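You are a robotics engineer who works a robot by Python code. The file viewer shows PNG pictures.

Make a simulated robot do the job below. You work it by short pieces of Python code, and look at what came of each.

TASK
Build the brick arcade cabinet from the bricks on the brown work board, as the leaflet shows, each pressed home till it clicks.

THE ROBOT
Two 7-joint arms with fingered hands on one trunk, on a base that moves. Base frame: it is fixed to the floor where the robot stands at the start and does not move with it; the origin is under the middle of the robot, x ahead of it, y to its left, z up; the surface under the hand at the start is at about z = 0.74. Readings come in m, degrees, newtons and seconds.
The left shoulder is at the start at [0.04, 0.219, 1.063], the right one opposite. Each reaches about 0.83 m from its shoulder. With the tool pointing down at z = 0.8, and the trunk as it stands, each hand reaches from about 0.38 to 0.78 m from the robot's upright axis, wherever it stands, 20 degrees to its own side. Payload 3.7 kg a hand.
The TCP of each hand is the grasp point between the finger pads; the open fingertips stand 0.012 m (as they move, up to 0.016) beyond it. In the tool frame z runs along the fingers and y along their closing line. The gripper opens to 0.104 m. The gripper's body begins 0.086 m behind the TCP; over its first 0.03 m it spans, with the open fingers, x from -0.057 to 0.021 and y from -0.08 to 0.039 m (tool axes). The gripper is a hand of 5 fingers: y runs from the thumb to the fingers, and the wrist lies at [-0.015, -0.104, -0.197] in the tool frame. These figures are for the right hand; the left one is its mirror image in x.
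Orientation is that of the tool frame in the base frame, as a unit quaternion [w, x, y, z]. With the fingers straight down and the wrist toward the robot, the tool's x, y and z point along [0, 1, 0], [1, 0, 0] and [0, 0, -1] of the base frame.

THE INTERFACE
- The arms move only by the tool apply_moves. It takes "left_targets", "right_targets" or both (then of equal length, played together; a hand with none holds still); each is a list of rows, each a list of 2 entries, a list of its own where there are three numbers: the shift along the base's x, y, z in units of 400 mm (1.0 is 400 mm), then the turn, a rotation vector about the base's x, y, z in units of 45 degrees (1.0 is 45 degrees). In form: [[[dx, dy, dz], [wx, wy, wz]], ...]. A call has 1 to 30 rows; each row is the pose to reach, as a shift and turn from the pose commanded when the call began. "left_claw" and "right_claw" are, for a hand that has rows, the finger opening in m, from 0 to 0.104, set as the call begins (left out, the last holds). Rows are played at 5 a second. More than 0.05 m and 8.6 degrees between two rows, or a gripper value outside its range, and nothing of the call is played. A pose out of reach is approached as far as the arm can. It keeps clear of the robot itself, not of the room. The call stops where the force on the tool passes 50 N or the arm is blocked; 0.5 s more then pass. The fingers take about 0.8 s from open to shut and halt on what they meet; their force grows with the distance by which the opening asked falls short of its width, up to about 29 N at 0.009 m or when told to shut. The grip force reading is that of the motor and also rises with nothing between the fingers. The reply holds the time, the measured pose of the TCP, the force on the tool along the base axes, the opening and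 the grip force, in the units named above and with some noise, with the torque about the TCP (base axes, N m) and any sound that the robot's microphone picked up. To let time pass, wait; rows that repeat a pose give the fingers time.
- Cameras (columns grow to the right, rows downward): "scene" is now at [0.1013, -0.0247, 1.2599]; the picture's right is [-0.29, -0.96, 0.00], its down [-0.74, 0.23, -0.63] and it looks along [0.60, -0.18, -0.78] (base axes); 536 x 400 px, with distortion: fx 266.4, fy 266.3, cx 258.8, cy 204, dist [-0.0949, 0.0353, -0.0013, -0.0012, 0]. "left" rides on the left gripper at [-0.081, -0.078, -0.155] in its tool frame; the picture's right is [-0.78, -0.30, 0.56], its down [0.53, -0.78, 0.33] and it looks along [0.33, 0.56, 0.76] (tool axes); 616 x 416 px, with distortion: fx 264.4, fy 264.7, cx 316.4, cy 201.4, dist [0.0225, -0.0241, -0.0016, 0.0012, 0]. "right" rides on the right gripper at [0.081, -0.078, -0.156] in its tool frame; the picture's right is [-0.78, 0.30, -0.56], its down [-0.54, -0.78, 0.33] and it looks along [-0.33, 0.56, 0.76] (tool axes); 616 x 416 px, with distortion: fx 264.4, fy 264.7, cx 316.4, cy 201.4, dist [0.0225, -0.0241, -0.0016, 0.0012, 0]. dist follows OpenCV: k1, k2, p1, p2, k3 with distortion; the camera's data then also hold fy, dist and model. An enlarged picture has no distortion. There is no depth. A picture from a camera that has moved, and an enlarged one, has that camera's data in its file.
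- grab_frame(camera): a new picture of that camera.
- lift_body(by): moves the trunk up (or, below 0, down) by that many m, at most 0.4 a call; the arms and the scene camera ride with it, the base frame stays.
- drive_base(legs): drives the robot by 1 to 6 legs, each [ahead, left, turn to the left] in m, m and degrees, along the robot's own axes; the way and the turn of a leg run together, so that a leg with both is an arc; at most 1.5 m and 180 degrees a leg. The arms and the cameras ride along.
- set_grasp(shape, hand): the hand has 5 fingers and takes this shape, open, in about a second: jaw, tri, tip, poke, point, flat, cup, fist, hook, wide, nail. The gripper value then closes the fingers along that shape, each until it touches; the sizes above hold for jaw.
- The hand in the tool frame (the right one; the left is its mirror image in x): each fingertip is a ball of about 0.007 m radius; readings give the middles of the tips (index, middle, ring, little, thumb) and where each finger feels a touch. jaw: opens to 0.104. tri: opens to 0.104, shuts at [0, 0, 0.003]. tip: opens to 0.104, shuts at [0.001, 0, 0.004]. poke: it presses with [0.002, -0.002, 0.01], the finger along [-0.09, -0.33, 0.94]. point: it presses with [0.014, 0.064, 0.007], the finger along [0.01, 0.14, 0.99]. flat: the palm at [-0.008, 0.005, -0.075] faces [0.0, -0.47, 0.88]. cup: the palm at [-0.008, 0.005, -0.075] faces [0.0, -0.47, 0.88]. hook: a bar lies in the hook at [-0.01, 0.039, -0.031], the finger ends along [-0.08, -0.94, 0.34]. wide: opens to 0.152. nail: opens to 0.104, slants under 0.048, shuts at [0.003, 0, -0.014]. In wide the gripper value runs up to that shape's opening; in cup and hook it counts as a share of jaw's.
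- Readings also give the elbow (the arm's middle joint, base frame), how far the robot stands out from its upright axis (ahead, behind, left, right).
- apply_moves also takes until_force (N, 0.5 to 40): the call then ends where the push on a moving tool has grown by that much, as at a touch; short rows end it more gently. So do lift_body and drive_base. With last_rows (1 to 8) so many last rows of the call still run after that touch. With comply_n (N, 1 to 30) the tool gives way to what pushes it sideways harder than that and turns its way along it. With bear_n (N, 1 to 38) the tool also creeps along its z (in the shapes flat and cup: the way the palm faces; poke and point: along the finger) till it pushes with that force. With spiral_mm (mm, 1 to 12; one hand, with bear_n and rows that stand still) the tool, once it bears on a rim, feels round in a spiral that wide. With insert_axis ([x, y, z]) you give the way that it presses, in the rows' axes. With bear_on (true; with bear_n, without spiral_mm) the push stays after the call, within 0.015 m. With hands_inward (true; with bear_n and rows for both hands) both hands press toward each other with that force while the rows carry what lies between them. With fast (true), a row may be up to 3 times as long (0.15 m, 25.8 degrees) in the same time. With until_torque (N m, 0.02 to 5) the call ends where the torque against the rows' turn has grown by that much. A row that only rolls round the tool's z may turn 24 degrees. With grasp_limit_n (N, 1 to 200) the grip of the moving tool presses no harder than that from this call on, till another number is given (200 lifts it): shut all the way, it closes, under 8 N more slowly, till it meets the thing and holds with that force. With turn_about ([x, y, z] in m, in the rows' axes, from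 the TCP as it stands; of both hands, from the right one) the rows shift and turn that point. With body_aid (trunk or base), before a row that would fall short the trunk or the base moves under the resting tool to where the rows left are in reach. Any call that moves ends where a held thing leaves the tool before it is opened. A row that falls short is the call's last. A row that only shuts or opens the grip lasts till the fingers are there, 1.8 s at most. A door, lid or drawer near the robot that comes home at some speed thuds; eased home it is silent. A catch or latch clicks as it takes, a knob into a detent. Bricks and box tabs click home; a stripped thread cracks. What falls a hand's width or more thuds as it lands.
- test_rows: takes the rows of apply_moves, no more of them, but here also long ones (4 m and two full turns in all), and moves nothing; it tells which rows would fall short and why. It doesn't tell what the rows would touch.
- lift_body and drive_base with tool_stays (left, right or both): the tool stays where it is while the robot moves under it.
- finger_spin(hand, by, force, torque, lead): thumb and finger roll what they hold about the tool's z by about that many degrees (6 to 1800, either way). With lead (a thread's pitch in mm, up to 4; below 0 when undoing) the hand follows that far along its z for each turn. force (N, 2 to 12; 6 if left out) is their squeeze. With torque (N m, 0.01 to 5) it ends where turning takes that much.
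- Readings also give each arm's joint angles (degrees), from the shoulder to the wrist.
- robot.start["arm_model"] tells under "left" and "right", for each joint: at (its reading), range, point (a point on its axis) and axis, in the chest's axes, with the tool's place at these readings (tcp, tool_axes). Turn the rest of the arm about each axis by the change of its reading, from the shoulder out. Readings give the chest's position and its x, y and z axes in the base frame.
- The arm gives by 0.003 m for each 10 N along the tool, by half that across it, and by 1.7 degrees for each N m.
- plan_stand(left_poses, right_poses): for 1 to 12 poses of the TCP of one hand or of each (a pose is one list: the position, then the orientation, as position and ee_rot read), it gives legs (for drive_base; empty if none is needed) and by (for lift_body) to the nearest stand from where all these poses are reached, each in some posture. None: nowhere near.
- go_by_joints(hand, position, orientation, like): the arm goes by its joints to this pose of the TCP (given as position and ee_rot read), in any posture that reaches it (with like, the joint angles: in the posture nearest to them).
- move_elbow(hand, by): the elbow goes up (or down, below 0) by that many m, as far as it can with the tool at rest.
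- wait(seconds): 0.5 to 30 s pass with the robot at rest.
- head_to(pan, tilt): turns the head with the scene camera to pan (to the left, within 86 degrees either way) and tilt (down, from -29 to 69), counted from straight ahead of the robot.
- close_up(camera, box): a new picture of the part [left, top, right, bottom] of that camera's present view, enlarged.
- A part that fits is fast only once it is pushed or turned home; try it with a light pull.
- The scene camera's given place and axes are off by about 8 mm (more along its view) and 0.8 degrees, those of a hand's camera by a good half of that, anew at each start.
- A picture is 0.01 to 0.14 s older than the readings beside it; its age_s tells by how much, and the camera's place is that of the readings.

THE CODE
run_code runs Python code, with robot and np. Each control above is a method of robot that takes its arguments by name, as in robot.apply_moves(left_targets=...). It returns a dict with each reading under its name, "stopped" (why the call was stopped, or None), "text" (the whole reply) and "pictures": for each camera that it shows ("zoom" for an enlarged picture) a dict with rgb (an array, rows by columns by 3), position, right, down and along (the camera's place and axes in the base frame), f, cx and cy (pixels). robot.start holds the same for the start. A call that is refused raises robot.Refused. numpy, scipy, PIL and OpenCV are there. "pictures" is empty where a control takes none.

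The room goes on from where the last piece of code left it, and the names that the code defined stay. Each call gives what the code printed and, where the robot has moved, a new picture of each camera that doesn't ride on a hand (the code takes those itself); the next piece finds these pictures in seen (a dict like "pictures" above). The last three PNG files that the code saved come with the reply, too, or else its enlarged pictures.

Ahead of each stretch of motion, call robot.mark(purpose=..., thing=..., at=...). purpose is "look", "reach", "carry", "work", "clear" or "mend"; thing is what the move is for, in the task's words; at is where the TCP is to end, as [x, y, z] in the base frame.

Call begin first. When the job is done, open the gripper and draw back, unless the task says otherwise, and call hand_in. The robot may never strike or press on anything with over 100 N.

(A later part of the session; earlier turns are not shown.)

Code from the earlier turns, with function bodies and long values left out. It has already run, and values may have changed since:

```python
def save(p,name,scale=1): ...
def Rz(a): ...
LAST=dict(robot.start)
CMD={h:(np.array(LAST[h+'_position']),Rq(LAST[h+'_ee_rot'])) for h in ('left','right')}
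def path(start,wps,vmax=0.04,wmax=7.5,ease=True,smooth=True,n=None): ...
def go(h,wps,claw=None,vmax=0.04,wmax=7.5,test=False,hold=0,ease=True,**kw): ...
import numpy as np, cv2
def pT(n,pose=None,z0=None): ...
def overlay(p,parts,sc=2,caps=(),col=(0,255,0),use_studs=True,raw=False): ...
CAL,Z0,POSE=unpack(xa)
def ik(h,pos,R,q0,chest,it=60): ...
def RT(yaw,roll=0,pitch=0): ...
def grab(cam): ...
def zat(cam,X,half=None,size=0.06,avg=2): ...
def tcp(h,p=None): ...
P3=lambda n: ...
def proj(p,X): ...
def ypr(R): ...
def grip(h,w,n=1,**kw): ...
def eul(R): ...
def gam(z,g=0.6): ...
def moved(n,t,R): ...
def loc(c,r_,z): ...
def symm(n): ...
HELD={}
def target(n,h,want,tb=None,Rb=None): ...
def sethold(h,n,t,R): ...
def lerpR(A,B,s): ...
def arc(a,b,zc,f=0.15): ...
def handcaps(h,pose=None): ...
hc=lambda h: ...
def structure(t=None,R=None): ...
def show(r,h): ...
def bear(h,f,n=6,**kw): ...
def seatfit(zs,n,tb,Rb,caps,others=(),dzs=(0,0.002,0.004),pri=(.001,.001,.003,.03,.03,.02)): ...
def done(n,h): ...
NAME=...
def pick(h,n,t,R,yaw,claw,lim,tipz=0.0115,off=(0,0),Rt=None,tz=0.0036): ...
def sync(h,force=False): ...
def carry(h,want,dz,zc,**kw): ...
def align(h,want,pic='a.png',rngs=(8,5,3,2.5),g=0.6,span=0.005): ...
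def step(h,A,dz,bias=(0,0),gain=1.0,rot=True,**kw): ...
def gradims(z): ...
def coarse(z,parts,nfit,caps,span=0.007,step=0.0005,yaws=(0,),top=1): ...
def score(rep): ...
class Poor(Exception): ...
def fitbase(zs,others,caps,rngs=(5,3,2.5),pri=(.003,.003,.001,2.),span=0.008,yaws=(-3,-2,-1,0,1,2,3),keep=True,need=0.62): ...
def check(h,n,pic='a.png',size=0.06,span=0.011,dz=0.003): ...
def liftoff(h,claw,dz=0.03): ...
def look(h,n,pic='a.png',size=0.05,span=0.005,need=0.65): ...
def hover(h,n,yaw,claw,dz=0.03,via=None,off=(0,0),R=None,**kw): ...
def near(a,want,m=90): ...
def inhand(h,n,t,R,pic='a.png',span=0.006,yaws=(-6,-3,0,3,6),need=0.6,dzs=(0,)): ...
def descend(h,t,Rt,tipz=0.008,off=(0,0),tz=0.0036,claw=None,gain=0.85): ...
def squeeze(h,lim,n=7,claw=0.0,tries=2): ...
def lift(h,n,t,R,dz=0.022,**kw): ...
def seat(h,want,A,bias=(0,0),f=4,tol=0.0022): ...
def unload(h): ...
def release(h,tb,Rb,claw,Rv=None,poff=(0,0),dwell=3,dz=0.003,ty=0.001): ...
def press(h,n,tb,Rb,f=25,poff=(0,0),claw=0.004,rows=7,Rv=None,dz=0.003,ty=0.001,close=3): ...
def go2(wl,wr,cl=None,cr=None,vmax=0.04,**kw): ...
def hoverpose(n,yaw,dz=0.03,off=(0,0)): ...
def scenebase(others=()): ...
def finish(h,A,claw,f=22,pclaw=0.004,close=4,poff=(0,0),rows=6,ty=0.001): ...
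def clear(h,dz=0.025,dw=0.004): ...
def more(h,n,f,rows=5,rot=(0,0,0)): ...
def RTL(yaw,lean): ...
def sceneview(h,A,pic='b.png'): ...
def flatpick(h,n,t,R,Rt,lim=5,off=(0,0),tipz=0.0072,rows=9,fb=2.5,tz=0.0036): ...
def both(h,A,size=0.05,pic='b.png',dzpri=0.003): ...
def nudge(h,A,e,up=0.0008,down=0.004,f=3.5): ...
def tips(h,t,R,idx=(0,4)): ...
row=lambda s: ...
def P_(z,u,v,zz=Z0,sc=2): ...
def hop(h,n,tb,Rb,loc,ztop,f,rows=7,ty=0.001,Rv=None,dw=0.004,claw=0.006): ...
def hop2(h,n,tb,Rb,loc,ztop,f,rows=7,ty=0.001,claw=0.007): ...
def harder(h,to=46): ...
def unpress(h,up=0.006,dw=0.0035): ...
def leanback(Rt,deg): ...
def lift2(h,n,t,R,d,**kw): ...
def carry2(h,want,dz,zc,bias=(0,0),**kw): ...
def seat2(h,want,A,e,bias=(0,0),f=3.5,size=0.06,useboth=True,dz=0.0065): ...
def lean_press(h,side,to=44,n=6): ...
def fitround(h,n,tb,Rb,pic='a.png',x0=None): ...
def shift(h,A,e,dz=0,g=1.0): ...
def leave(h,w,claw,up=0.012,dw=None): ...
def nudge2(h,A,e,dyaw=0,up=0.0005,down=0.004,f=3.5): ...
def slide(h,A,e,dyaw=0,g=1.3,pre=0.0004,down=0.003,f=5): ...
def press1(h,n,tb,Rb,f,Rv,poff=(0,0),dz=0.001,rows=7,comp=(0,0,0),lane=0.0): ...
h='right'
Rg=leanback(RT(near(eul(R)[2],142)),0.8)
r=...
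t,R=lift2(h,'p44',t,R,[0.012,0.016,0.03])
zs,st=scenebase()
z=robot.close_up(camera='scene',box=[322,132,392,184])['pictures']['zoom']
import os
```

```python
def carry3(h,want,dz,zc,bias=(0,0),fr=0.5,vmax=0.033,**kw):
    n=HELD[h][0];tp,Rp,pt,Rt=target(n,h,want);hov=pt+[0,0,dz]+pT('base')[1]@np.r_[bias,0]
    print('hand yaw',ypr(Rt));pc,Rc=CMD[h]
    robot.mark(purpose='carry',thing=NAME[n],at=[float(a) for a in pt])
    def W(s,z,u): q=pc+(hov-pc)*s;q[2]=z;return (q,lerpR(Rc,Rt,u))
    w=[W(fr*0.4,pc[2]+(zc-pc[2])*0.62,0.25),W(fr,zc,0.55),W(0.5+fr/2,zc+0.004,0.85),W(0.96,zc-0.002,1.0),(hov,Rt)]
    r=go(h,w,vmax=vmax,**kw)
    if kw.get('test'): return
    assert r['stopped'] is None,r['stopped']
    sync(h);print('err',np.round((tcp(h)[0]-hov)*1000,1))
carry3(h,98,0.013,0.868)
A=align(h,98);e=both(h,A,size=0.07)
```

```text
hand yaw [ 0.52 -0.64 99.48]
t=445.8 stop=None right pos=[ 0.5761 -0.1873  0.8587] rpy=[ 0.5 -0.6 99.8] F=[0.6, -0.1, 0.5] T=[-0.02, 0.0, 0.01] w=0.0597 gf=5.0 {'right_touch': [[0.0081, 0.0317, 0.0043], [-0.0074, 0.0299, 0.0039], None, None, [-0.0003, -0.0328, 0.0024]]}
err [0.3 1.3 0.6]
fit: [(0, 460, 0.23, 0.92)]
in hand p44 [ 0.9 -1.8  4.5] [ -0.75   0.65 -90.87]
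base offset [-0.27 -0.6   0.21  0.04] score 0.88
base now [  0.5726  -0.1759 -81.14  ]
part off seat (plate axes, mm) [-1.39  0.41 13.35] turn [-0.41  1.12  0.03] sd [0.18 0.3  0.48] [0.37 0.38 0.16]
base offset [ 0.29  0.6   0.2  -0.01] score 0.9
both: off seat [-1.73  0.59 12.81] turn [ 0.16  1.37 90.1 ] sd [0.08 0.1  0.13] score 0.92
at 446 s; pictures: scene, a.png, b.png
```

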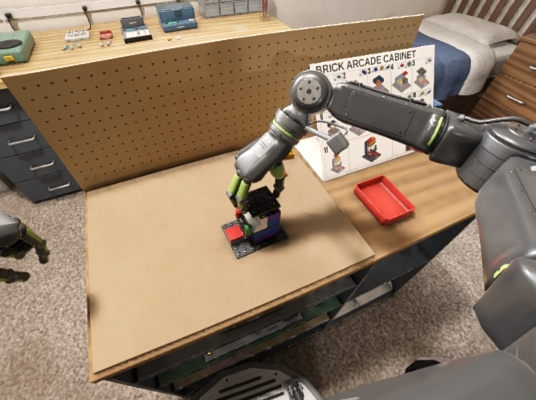

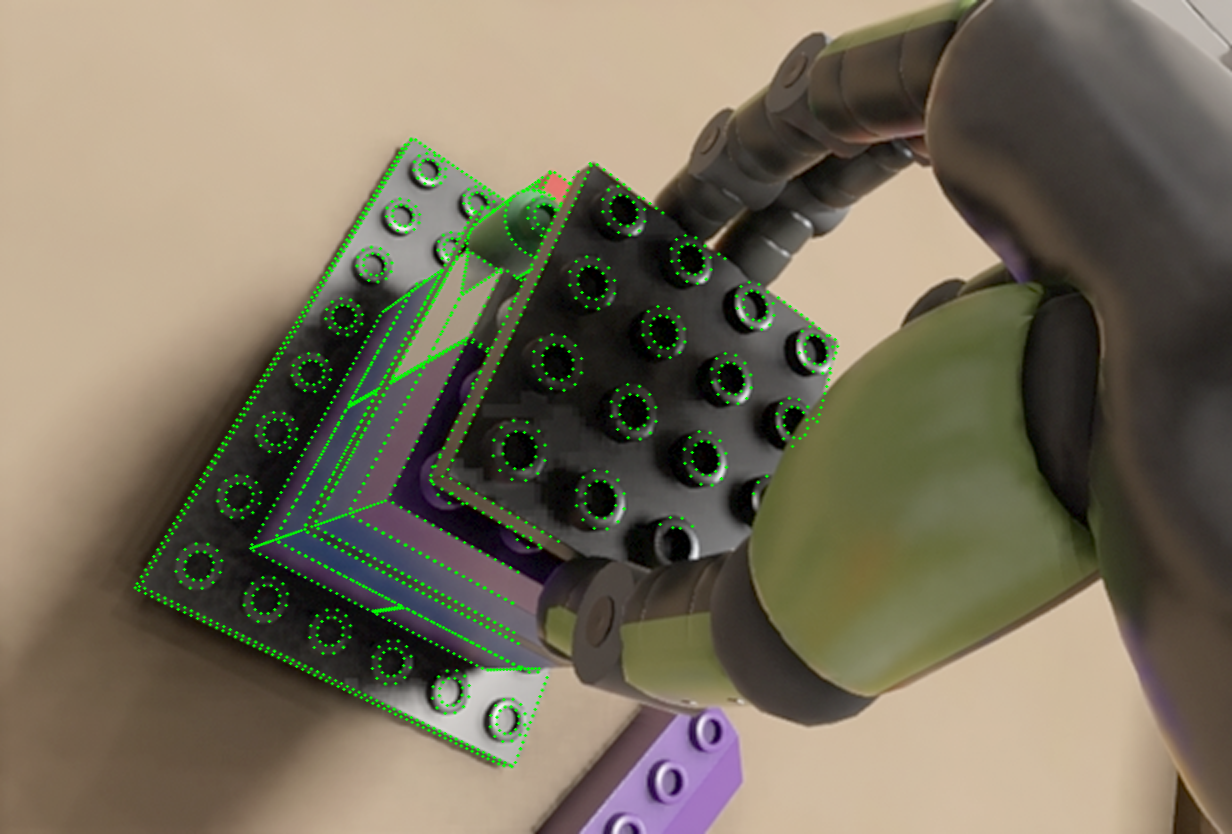

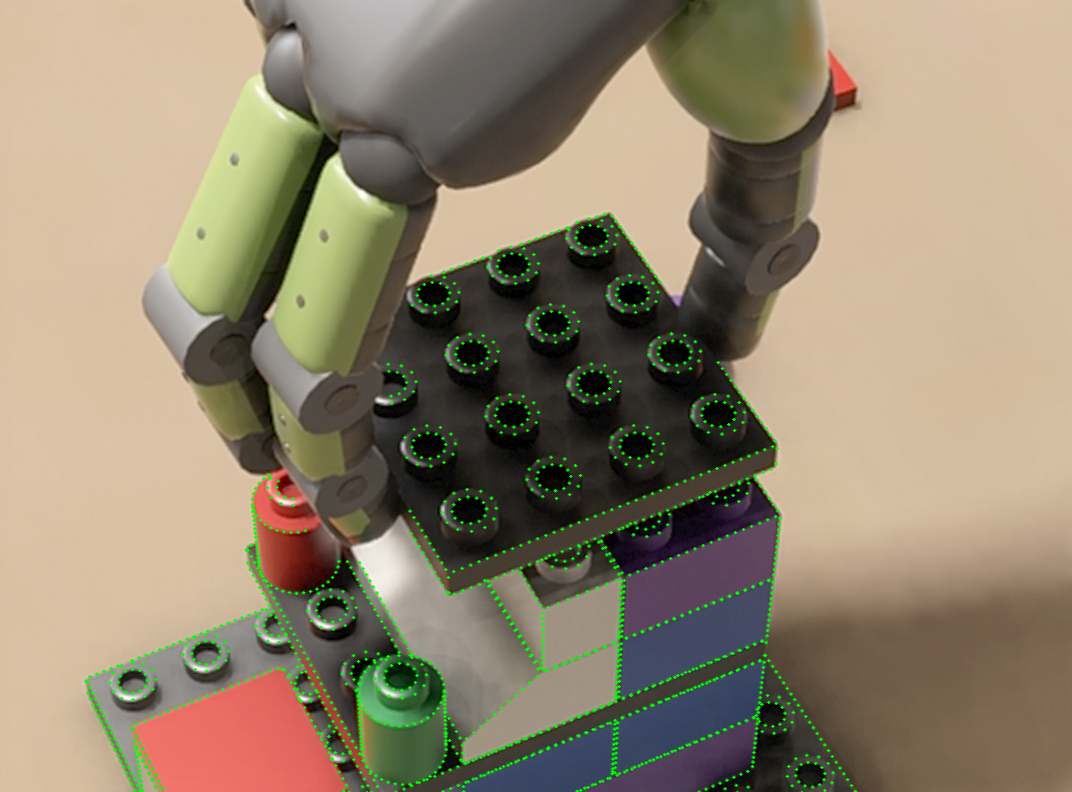

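```python
A,e=seat2(h,98,A,e,size=0.07)
```

```text
t=446.6 stop=None right pos=[ 0.5774 -0.191   0.8529] rpy=[-0.3 -0.7 99.6] F=[0.4, 0.1, -0.7] T=[-0.02, -0.03, -0.01] w=0.0597 gf=5.1 {'right_touch': [[0.0085, 0.0308, 0.0034], [-0.0084, 0.03, 0.0038], None, None, [0.0001, -0.032, 0.003]]}
fit: [(0, 460, 0.22, 0.92)]
in hand p44 [ 1.  -1.8  4.4] [ -0.77   0.72 -90.87]
base offset [-0.93 -1.53  0.95 -0.06] score 0.89
base now [  0.5717  -0.1774 -81.2   ]
part off seat (plate axes, mm) [1.52 0.68 6.82] turn [-0.2   0.35  0.05] sd [0.19 0.3  0.47] [0.37 0.38 0.16]
base offset [1.41 2.17 0.26 0.04] score 0.9
both: off seat [1.08 0.93 6.1 ] turn [ 0.32  0.49 90.13] sd [0.08 0.1  0.13] score 0.91
t=448.6 stop=stopped in row 6 (right hand): the force on the tool changed by as much as was asked; the commanded pose now lies on the row's line, as far along as the tool got right pos=[ 0.5757 -0.1893  0.8493] rpy=[-0.4 -0.5 99.8] F=[0.4, -0.2, 1.2] T=[-0.03, -0.02, -0.01] w=0.0606 gf=5.5 {'right_touch': [[0.0084, 0.0306, 0.0043], [-0.0088, 0.0303, 0.0036], None, None, [0.0001, -0.0325, 0.0027]]}
fit: [(0, 454, 0.21, 0.92)]
in hand p44 [ 0.5 -2.   4. ] [ -0.75   0.21 -91.02]
base offset [0.43 0.58 0.68 0.03] score 0.88
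base now [  0.5721  -0.1768 -81.17  ]
part off seat (plate axes, mm) [-0.55  0.76  4.72] turn [-0.08 -0.09 -0.14] sd [0.19 0.3  0.47] [0.37 0.38 0.17]
base offset [1.01 1.59 0.07 0.  ] score 0.9
both: off seat [-0.9   0.98  4.17] turn [ 2.400e-01 -5.000e-02  8.992e+01] sd [0.08 0.1  0.13] score 0.91
at 449 s; pictures: scene, a.png, b.png
```

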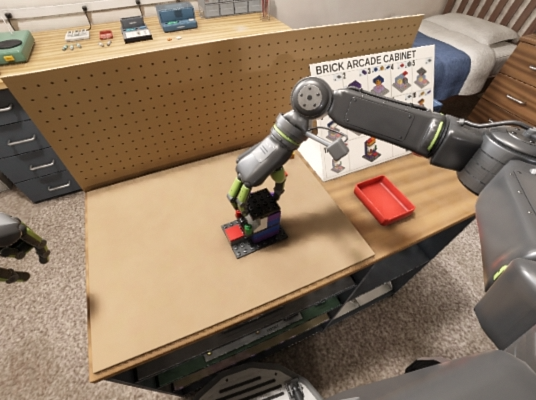

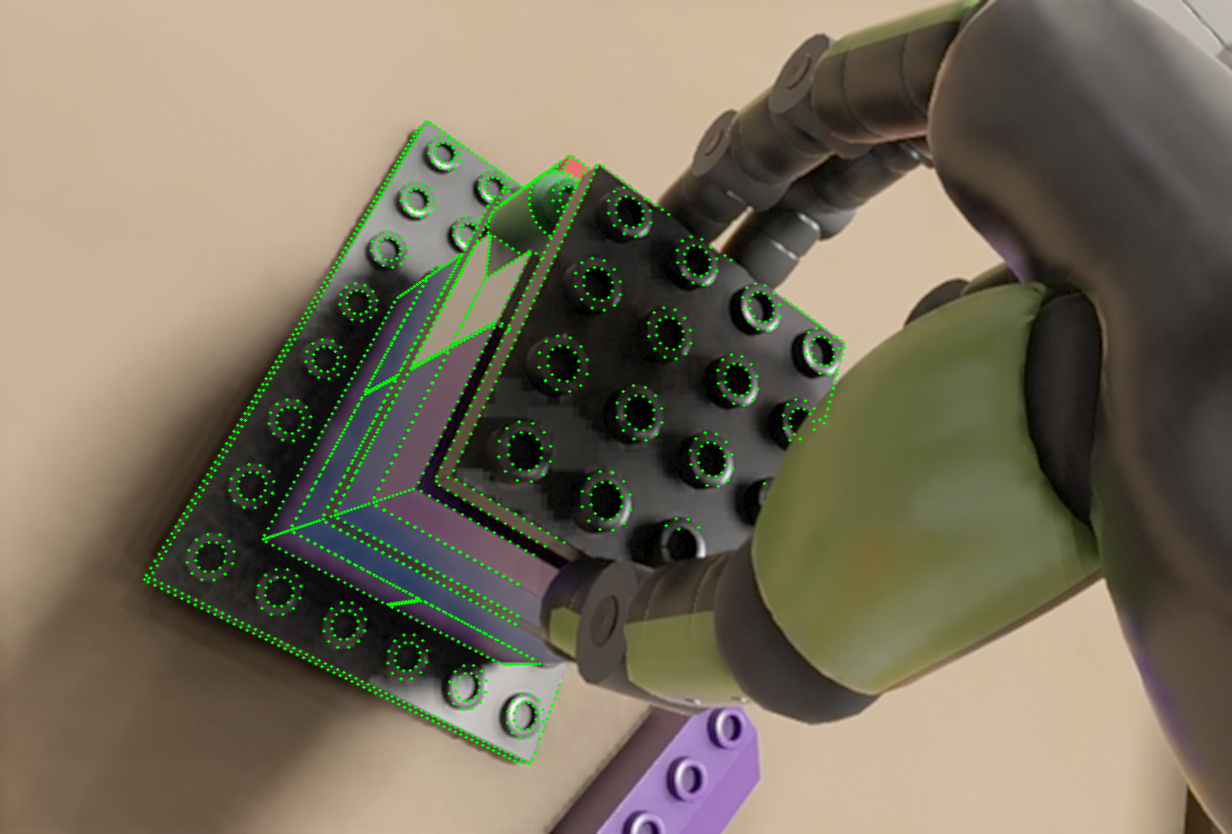

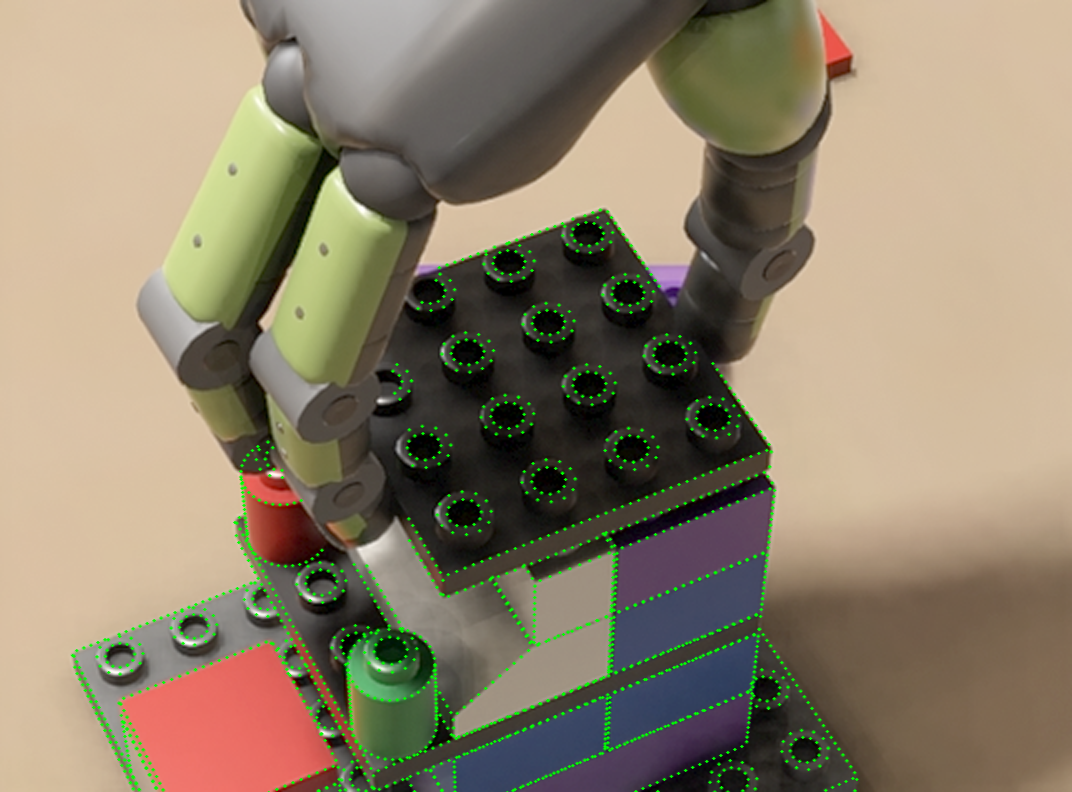

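```python
r=slide(h,A,e,0,g=1.2,down=0.002,f=4)
A=align(h,98);e=both(h,A,size=0.07)
```

```text
t=449.8 stop=None right pos=[ 0.5756 -0.1894  0.8488] rpy=[-0.4 -0.7 99.5] F=[0.0, 0.0, 3.8] T=[-0.02, 0.0, 0.0] w=0.0606 gf=4.8 {'right_touch': [[0.0083, 0.03, 0.0043], [-0.0089, 0.0303, 0.0044], None, None, [0.0003, -0.0325, 0.0037]]}
fit: [(0, 454, 0.22, 0.94)]
in hand p44 [ 0.5 -1.8  3.5] [ -0.85   0.16 -91.06]
base offset [ 1.12 -1.29  0.11 -0.18] score 0.89
base now [  0.5732  -0.1781 -81.35  ]
part off seat (plate axes, mm) [ 0.39 -0.26  4.23] turn [-0.25 -0.2  -0.04] sd [0.19 0.3  0.47] [0.37 0.39 0.16]
base offset [ 0.45  3.03  0.21 -0.03] score 0.89
both: off seat [ 0.08 -0.08  3.75] turn [ 7.000e-02 -9.000e-02  9.003e+01] sd [0.08 0.1  0.13] score 0.94
at 450 s; pictures: scene, a.png, b.png
```

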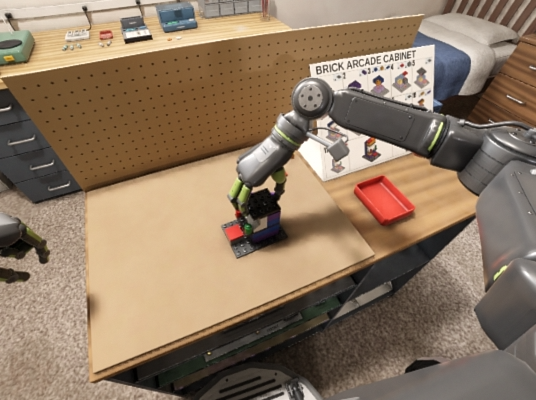

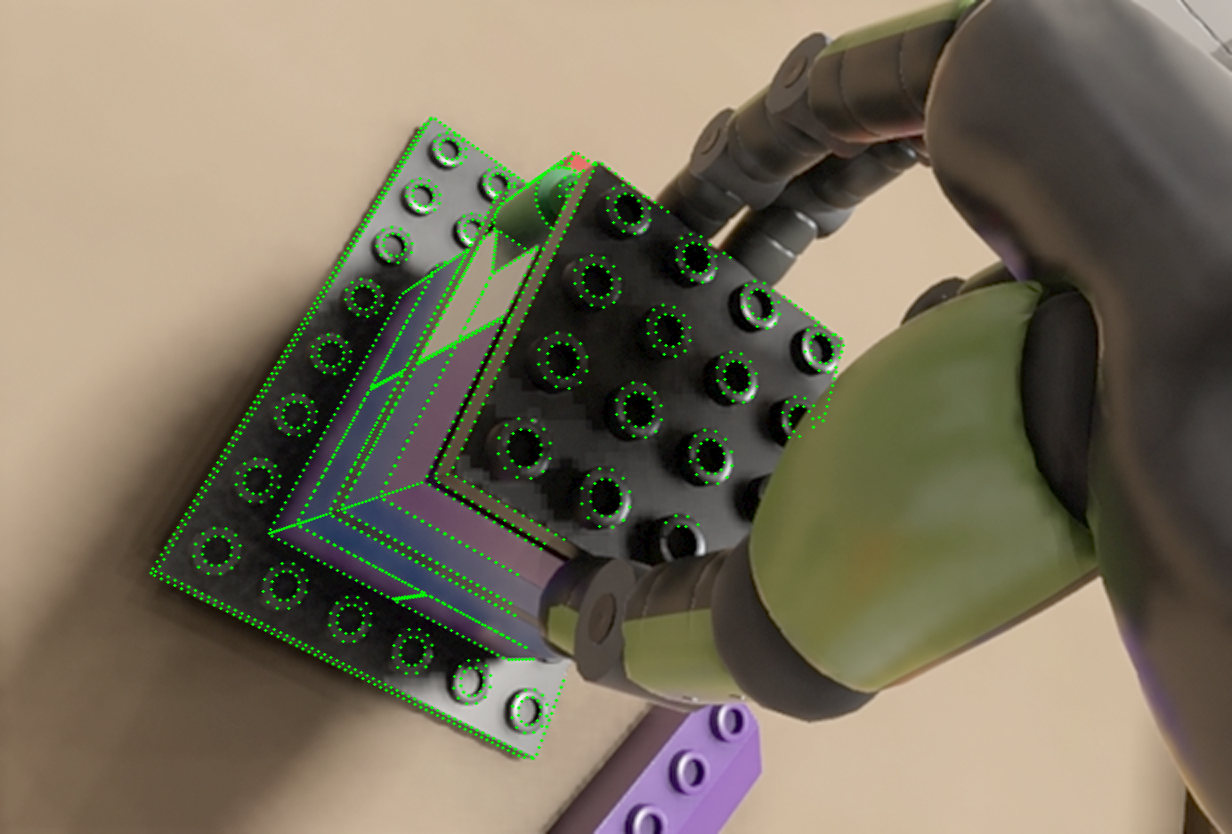

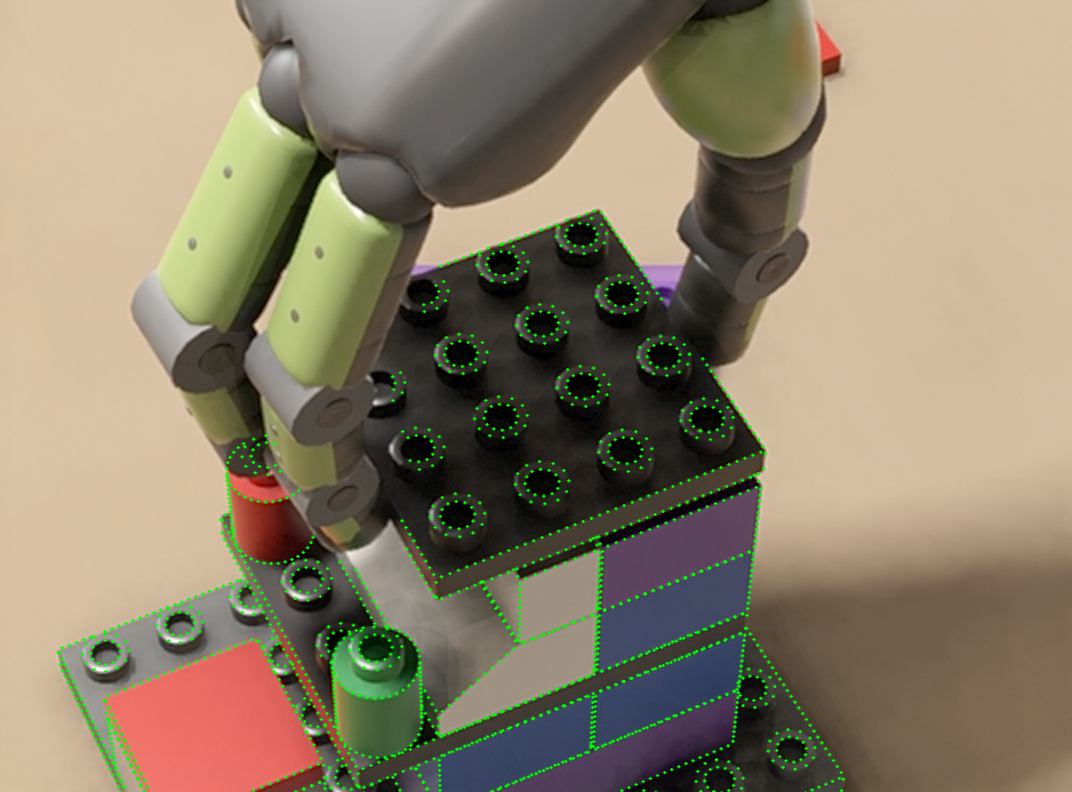

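```python
ok=finish(h,A,0.072,f=38,pclaw=0.004,close=5,rows=8,poff=(0.0155,0))
tb,Rb=pT('base');tips(h,tb+Rb@np.array([0,0,0.096]),Rb,(0,1,4))
```

```text
t=451.7 stop=None right pos=[ 0.5773 -0.2077  0.8678] rpy=[-0.1 -0.4 98.4] F=[-0.1, 0.4, 0.1] T=[-0.06, 0.01, -0.02] w=0.0741 gf=0.1 {}
base offset [0.04 1.55 0.46 0.09] score 0.9
base now [  0.5732  -0.1766 -81.26  ]
base offset [ 0.08  0.19 -0.07 -0.01] score 0.9
base now [  0.5733  -0.1764 -81.27  ]
p44 off seat mm [ 0.24 -0.15  3.75] turn [0.08 0.02 0.06] score 0.89 sd z 0.49
t=453.3 stop=None right pos=[ 0.5788 -0.2068  0.8672] rpy=[-0.1 -0.4 98.5] F=[0.2, 0.1, -0.1] T=[0.04, 0.03, 0.01] w=0.0285 gf=0.1 {}
t=455.4 stop=None right pos=[ 0.5765 -0.2027  0.8595] rpy=[-0.6 -1.3 98.5] F=[-4.3, 1.9, 36.7] T=[0.1, 0.26, -0.05] w=0.0062 gf=7.3 {'right_touch': [[0.0082, 0.0068, 0.0098], [-0.0122, 0.0008, 0.0089], None, None, [0.0001, -0.0147, 0.0114]], 'heard': 'click'}
['right_mean force: [-3.19, 1.98, 24.26]', 'right_fingertips: [[0.0093, 0.0071, 0.0035], [-0.0091, 0.0032, 0.0027], [-0.0252, -0.0062, -0.0631], [-0.0359, -0.0069, -0.0686], [-0.0002, -0.0128, 0.0028]]', 'right_touch: [[0.0082, 0.0068, 0.0098], [-0.0122, 0.0008, 0.0089], -, -, [0.0001, -0.0147, 0.0114]]', 'heard: click']
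HEARD: click
base offset [ 1.15 -1.35  0.94 -0.02] score 0.84
base now [  0.5745  -0.1777 -81.29  ]
base offset [-0.01 -0.03  1.1   0.02] score 0.85
base now [  0.5745  -0.1778 -81.27  ]
p44 off seat mm [ 0.14 -0.11 -0.15] turn [-0.15  0.33 -0.13] score 0.79 sd z 0.78
DONE
tips in part frame [[20.4, -10.1, 8.8], [24.4, 8.2, 9.7], [40.4, -0.7, 9.1]]
at 455 s; pictures: scene, b.png, a.png
```

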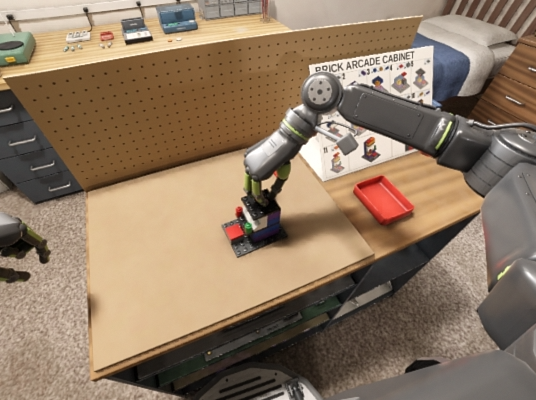

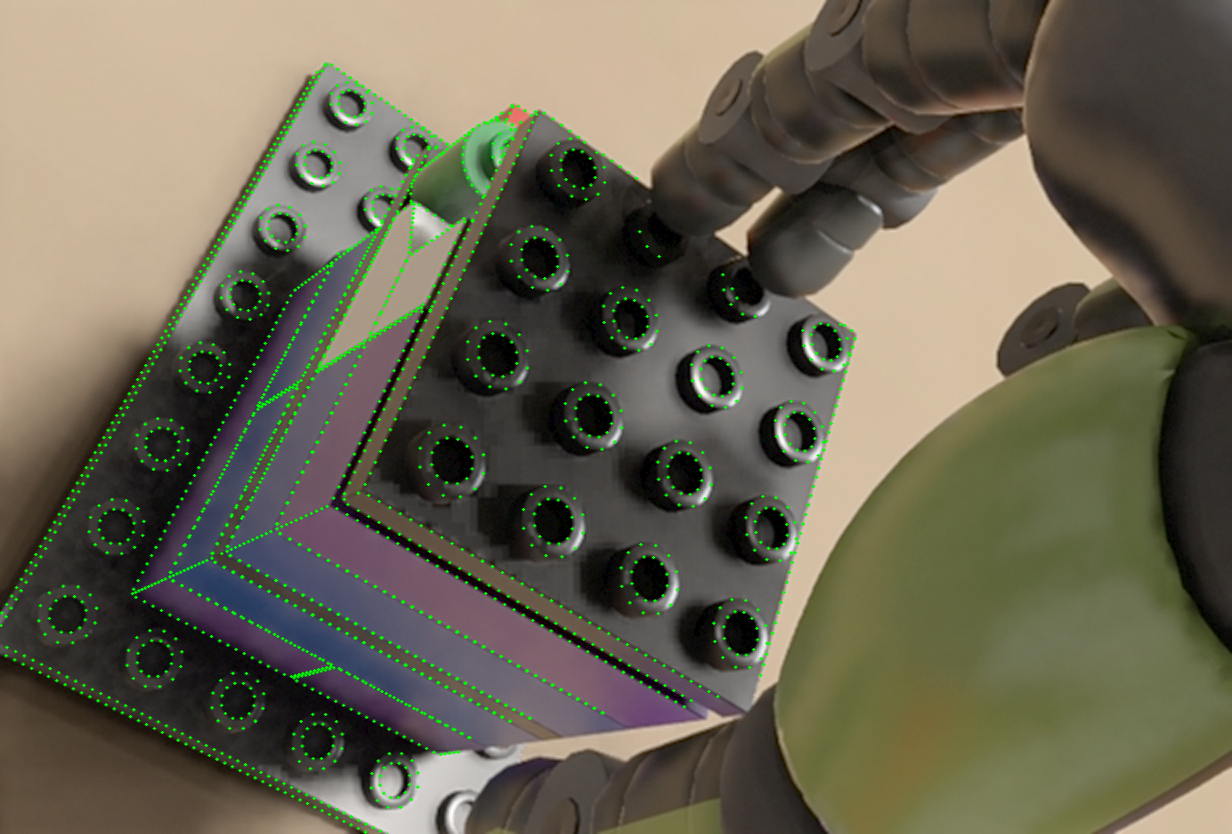

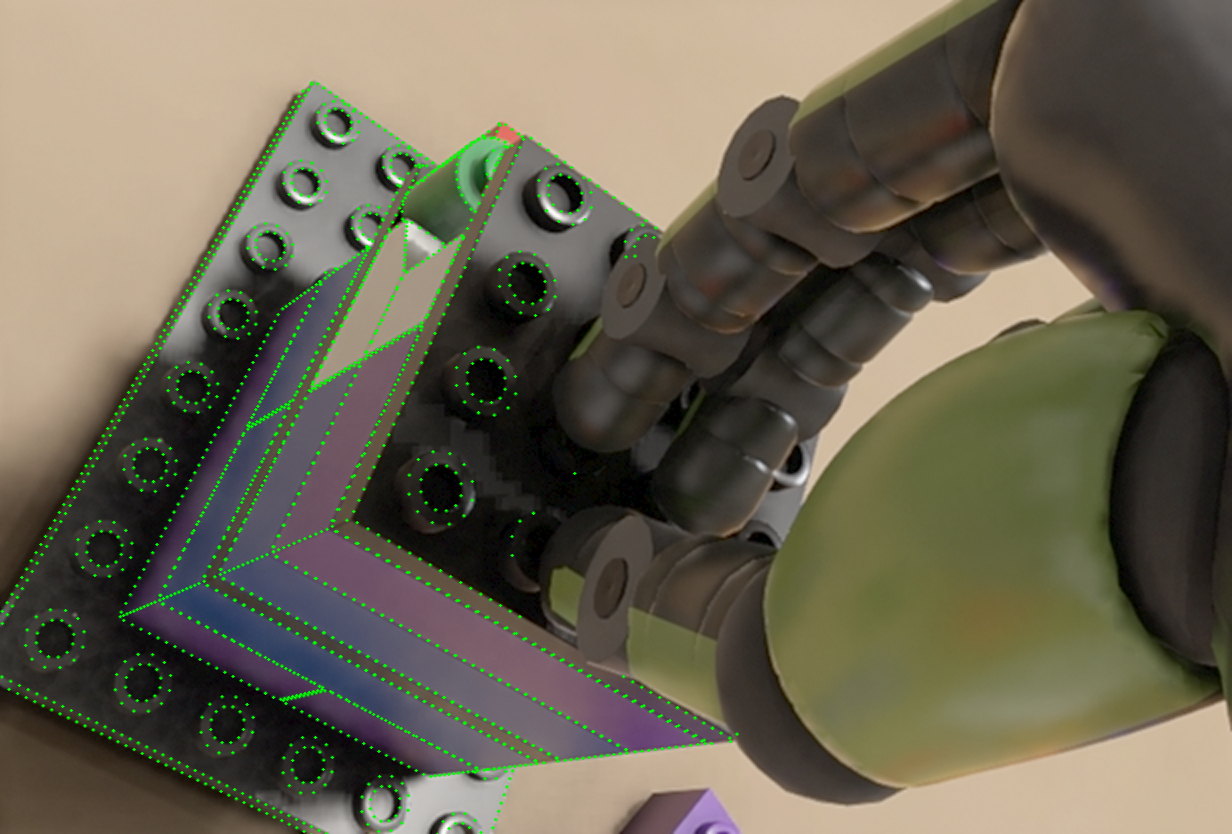

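```python
grab('scene');z=gam(zat('scene',np.array([0.80,-0.36,Z0+0.02]),size=0.14,avg=3),0.8);save(z,'a.png',2);zy=z
```

```text
at 455 s; pictures: a.png
```

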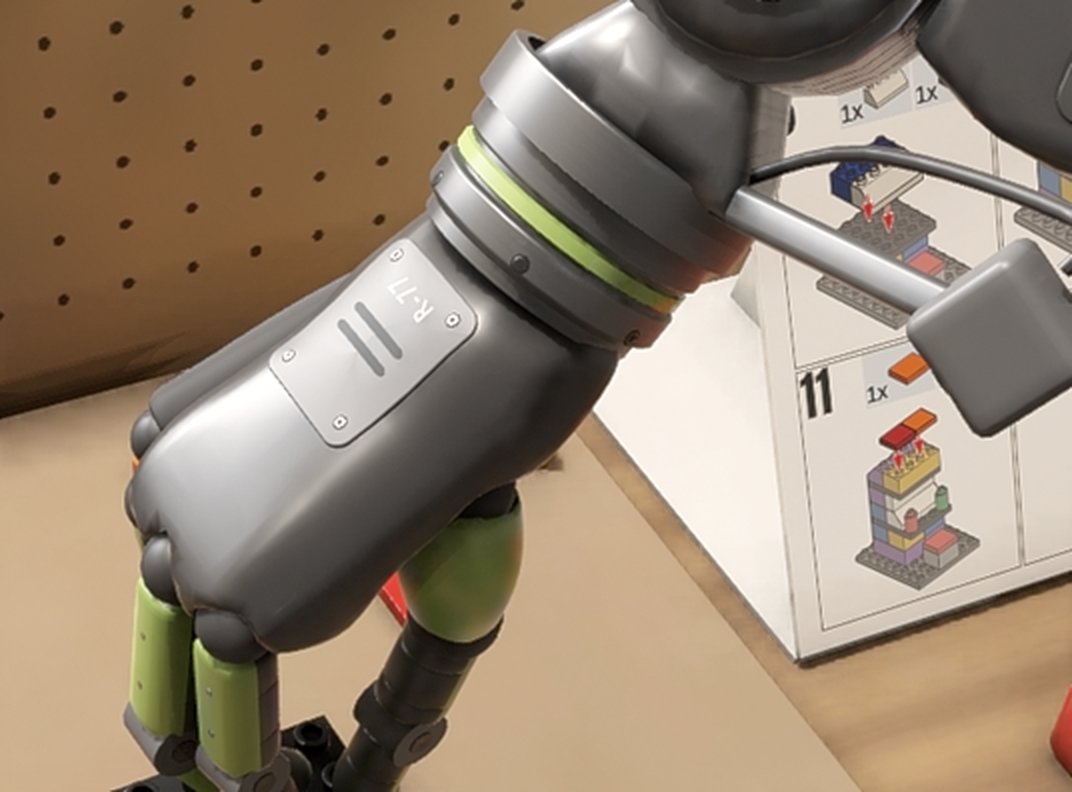

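```python
n='y4';x,y,yw=POSE[n];Rg=leanback(RT(yw,-11),3)
tgt=np.array([x-0.014,y+0.010,Z0+0.011+0.03])
sync(h);p,Rm=tcp(h);pc,Rc=CMD[h];a=(np.r_[pc[:2],p[2]+0.014],Rc)
def W(s,z,u): q=a[0]+(tgt-a[0])*np.array(s+[0]);q[2]=z;return (q,lerpR(Rc,Rg,u))
w=[W([0.25,0.1],0.878,0.3),W([0.6,0.45],0.85,0.75),W([0.9,0.8],0.81,0.97),(tgt,Rg)]
go(h,[a]+w,test=True)
q0=np.array(LAST['right_joint angles']);ch=np.array(LAST['chest position'])
E0=np.array([0.680,-0.412,0.742]);E1=np.array([0.813,-0.390,1.009]);EP=E0+np.linspace(0,1,60)[:,None]*(E1-E0)
def handclear(p,R):
    # rough hull of palm and wrist as spheres (tool frame)
    S=[((-0.040,0.02,-0.09),0.019),((-0.036,-0.01,-0.115),0.022),((-0.032,-0.04,-0.14),0.026),((-0.022,-0.07,-0.165),0.034),((-0.015,-0.104,-0.197),0.042),((-0.04,0.0,-0.065),0.012),((0,-0.05,-0.1),0.03)]
    return min(np.linalg.norm(EP-(p+R@np.array(c)),axis=1).min()-r for c,r in S)
for P in path(a,w)[::2]+[(np.array([x,y,0.763]),Rg),(np.array([x,y,0.763]),RT(yw))]:
    q0,e1,e2,mg,el=ik(h,P[0],P[1],q0,ch);print(np.round(P[0],3),round(handclear(*P),3),round(mg),np.round(el,2))
```

```text
every row is in reach
right fingertips at the last pose, as now bent (base frame): [[0.814, -0.333, 0.784], [0.809, -0.35, 0.788], [0.795, -0.352, 0.855], [0.793, -0.361, 0.863], [0.793, -0.34, 0.785]]
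[ 0.586 -0.211  0.874] 0.185 43 [ 0.38 -0.5   1.05]
[ 0.613 -0.217  0.876] 0.186 48 [ 0.38 -0.5   1.05]
[ 0.64  -0.225  0.876] 0.175 47 [ 0.38 -0.51  1.06]
[ 0.665 -0.239  0.868] 0.147 46 [ 0.38 -0.51  1.06]
[ 0.69  -0.254  0.859] 0.121 47 [ 0.38 -0.5   1.06]
[ 0.715 -0.268  0.85 ] 0.098 50 [ 0.39 -0.49  1.05]
[ 0.758 -0.298  0.824] 0.059 54 [ 0.41 -0.46  1.04]
[ 0.797 -0.331  0.799] 0.032 56 [ 0.43 -0.44  1.02]
[ 0.819 -0.351  0.763] 0.022 54 [ 0.44 -0.42  1.01]
[ 0.819 -0.351  0.763] -0.002 49 [ 0.43 -0.42  1.  ]
at 455 s; pictures: scene
```

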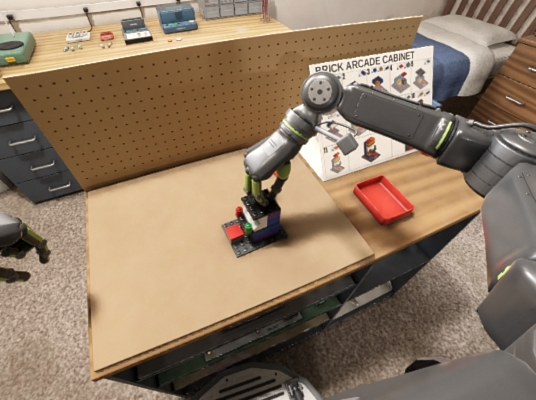

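```python
leave('right',None,None,up=0.014,dw=0.004)
robot.mark(purpose='reach',thing=NAME[n],at=[float(x),float(y),float(Z0+0.012)])
r=go(h,w,claw=0.075);assert r['stopped'] is None
sync(h);print(np.round((tcp(h)[0]-tgt)*1000,1),r['right_fingertips'])
t,R=look(h,n,size=0.06)
pp=grab(h);save(gam(pp),'b.png',2)
```

```text
t=456.5 stop=None right pos=[ 0.5797 -0.2077  0.8703] rpy=[-0.2  0.  98.5] F=[0.5, -1.1, 0.1] T=[0.0, 0.0, -0.01] w=0.0087 gf=0.1 {}
t=460.2 stop=None right pos=[ 0.8053 -0.3399  0.7893] rpy=[-11.3  -2.8  -4.9] F=[1.0, -0.7, 0.3] T=[-0.02, -0.01, 0.0] w=0.0726 gf=0.1 {}
[ 2.1  0.5 -3.7] [[0.0087, 0.0437, 0.0046], [-0.009, 0.0439, 0.0042], [-0.0248, -0.006, -0.0551], [-0.0364, -0.009, -0.0626], [0.0, -0.0447, 0.0032]]
y4 seen off [1.87 0.63 0.06 0.02] score 0.86
at 460 s; pictures: scene, a.png, b.png
```

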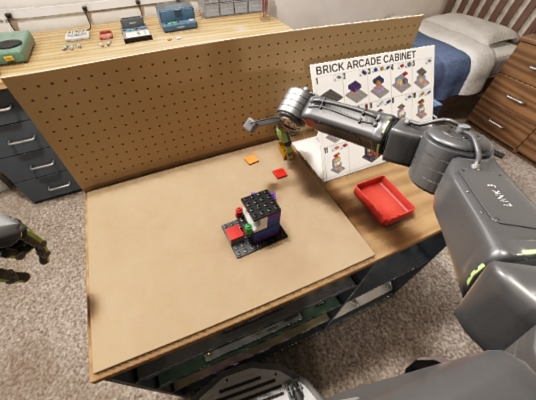

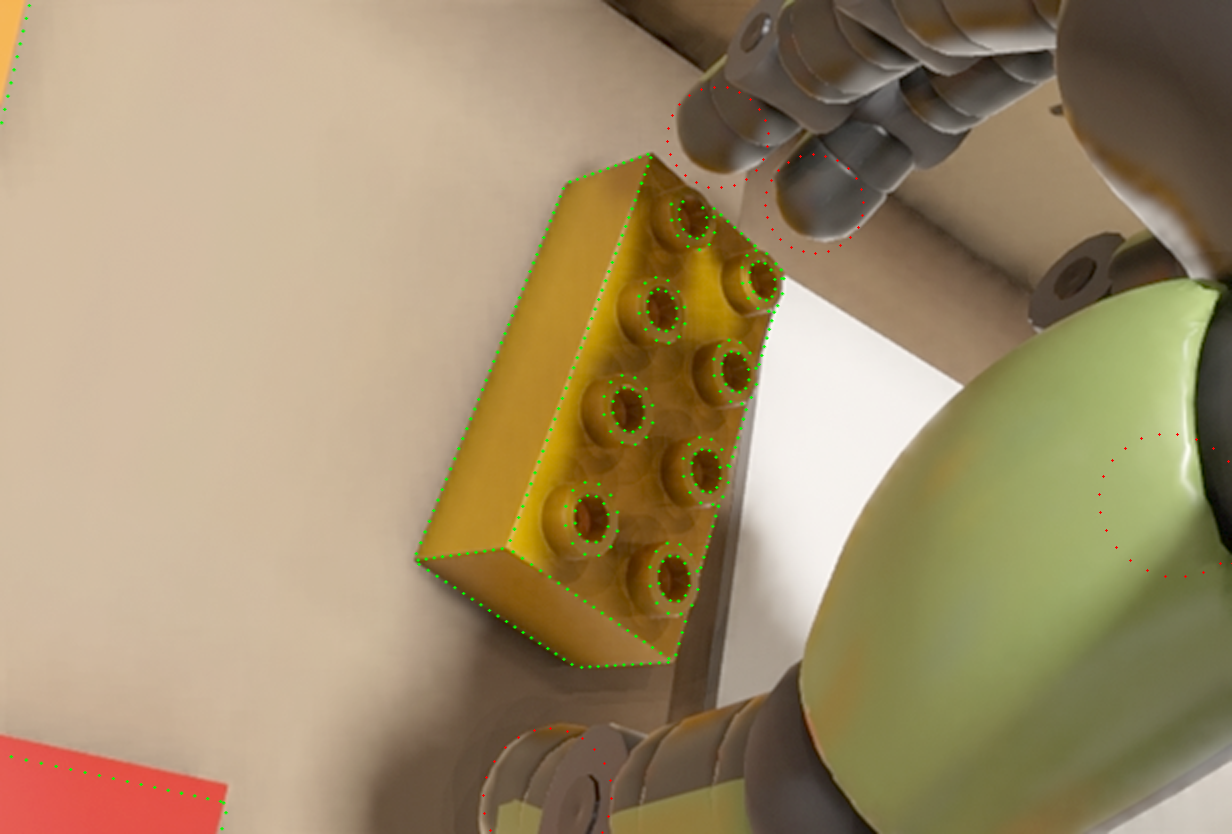

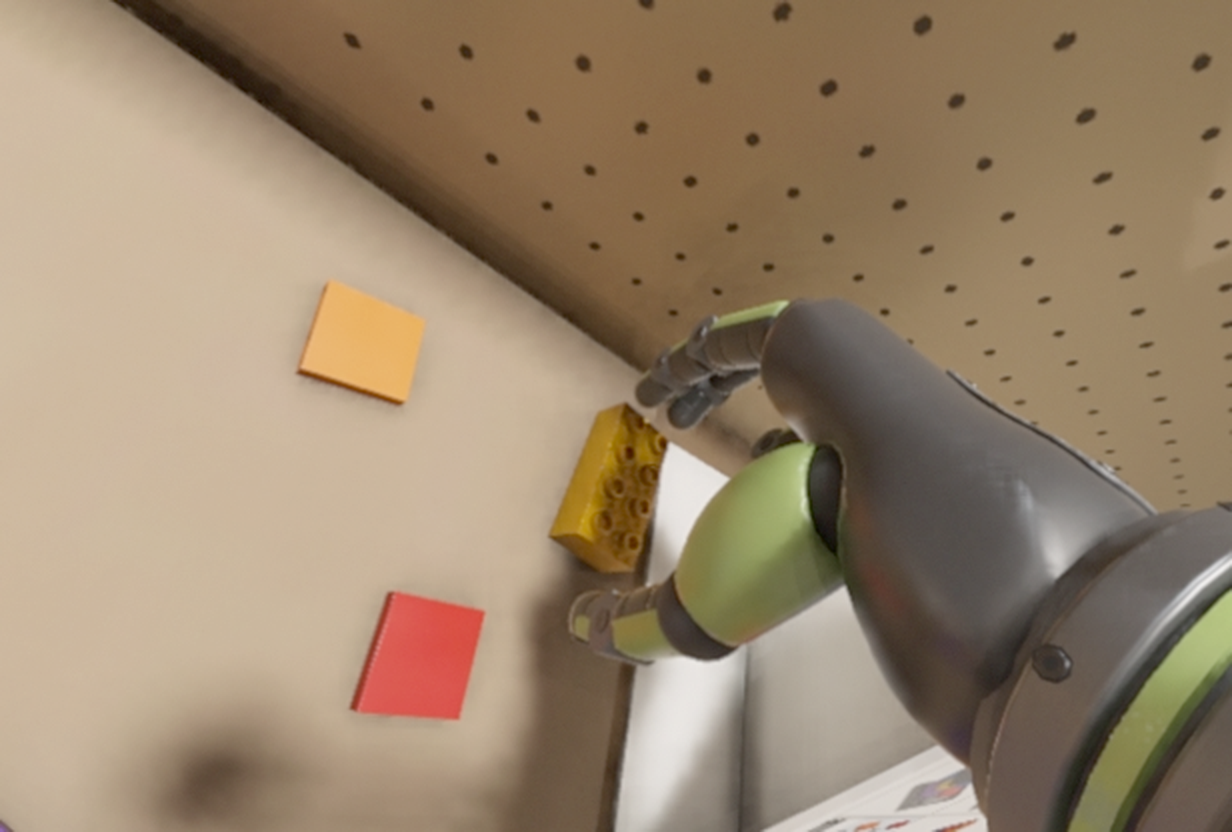

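```python
z=zat(h,P3(n),size=0.06,avg=1)
print('board far edge',P_(z,600,2),P_(z,698,68));print('peg foot',P_(z,895,197,Z0-0.011),P_(z,1025,288,Z0-0.011))
print(t,eul(R));tips(h,t,R,(0,1,4))
save(gam(zat('scene',t+[0,0,0.06],size=0.13,avg=3),0.8),'a.png',2)
```

```text
board far edge [ 0.88761584 -0.33317645  0.75134172] [ 0.89049308 -0.35655061  0.75134172]
peg foot [ 0.90879342 -0.42398094  0.74034172] [ 0.9138542  -0.47127968  0.74034172]
[ 0.82117754 -0.3501424   0.75140534] [ 0.    0.   -4.79]
tips in part frame [[29.5, 16.2, 33.2], [29.4, -1.1, 37.0], [-59.0, 8.2, 31.9]]
at 460 s; pictures: a.png
```

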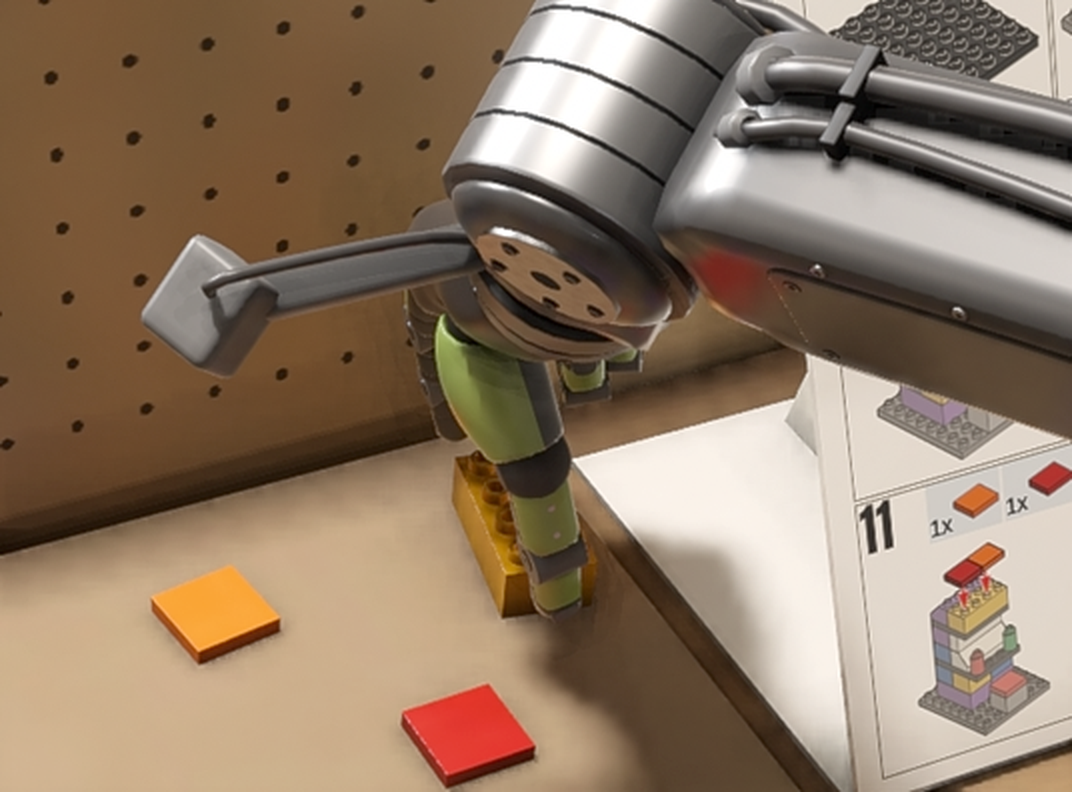

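```python
moved(n,t,R);Rg=leanback(RT(eul(R)[2],-11),2.5)
tg=np.array([t[0],t[1],t[2]+0.0105])-Rg[:,2]*0.0038+Rg[:,1]*(-0.0005);p,Rm=tcp(h);pc,Rc=CMD[h];d=tg-p;d[2]=tg[2]-(pc[2]+p[2])/2
r=go(h,[(pc+[d[0],d[1],d[2]*0.15],Rg),(pc+d,Rg)],vmax=0.012);assert r['stopped'] is None
sync(h);print('err',np.round((tcp(h)[0]-tg)*1000,1));tips(h,t,R,(0,1,4))
if np.linalg.norm(r['right_force'])<2:
    CMD[h]=(0.5*(tg+tcp(h)[0]),Rg);r=squeeze(h,8,n=6);tips(h,t,R,(0,1,4))
save(gam(zat(h,t,size=0.06,avg=2)),'a.png',2)
```

```text
t=461.5 stop=None right pos=[ 0.8195 -0.3476  0.7635] rpy=[-11.3  -2.5  -5. ] F=[-0.3, -0.9, -0.1] T=[-0.05, 0.01, -0.02] w=0.0726 gf=0.1 {}
err [-1.3 -0.6 -2. ]
tips in part frame [[42.1, 7.5, 8.0], [42.0, -9.8, 11.8], [-46.4, -0.4, 7.1]]
t=463.7 stop=None right pos=[ 0.8194 -0.3478  0.7636] rpy=[-11.3  -2.5  -5.1] F=[0.3, 0.7, 1.0] T=[0.03, 0.01, 0.01] w=0.0586 gf=8.1 {'right_touch': [[0.0088, 0.0326, 0.0044], [-0.009, 0.0332, 0.0035], None, None, [0.0003, -0.031, 0.0032]]}
['right_mean force: [0.02, -0.03, 0.17]', 'right_fingertips: [[0.0083, 0.0376, 0.0032], [-0.008, 0.0377, 0.0038], [-0.0254, -0.0065, -0.0653], [-0.0357, -0.0064, -0.07], [-0.0003, -0.0355, 0.0032]]', 'right_touch: [[0.0088, 0.0326, 0.0044], [-0.009, 0.0332, 0.0035], -, -, [0.0003, -0.031, 0.0032]]']
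tips in part frame [[35.9, 7.1, 9.3], [35.8, -9.0, 11.9], [-37.3, -1.0, 7.7]]
at 464 s; pictures: scene, a.png
```

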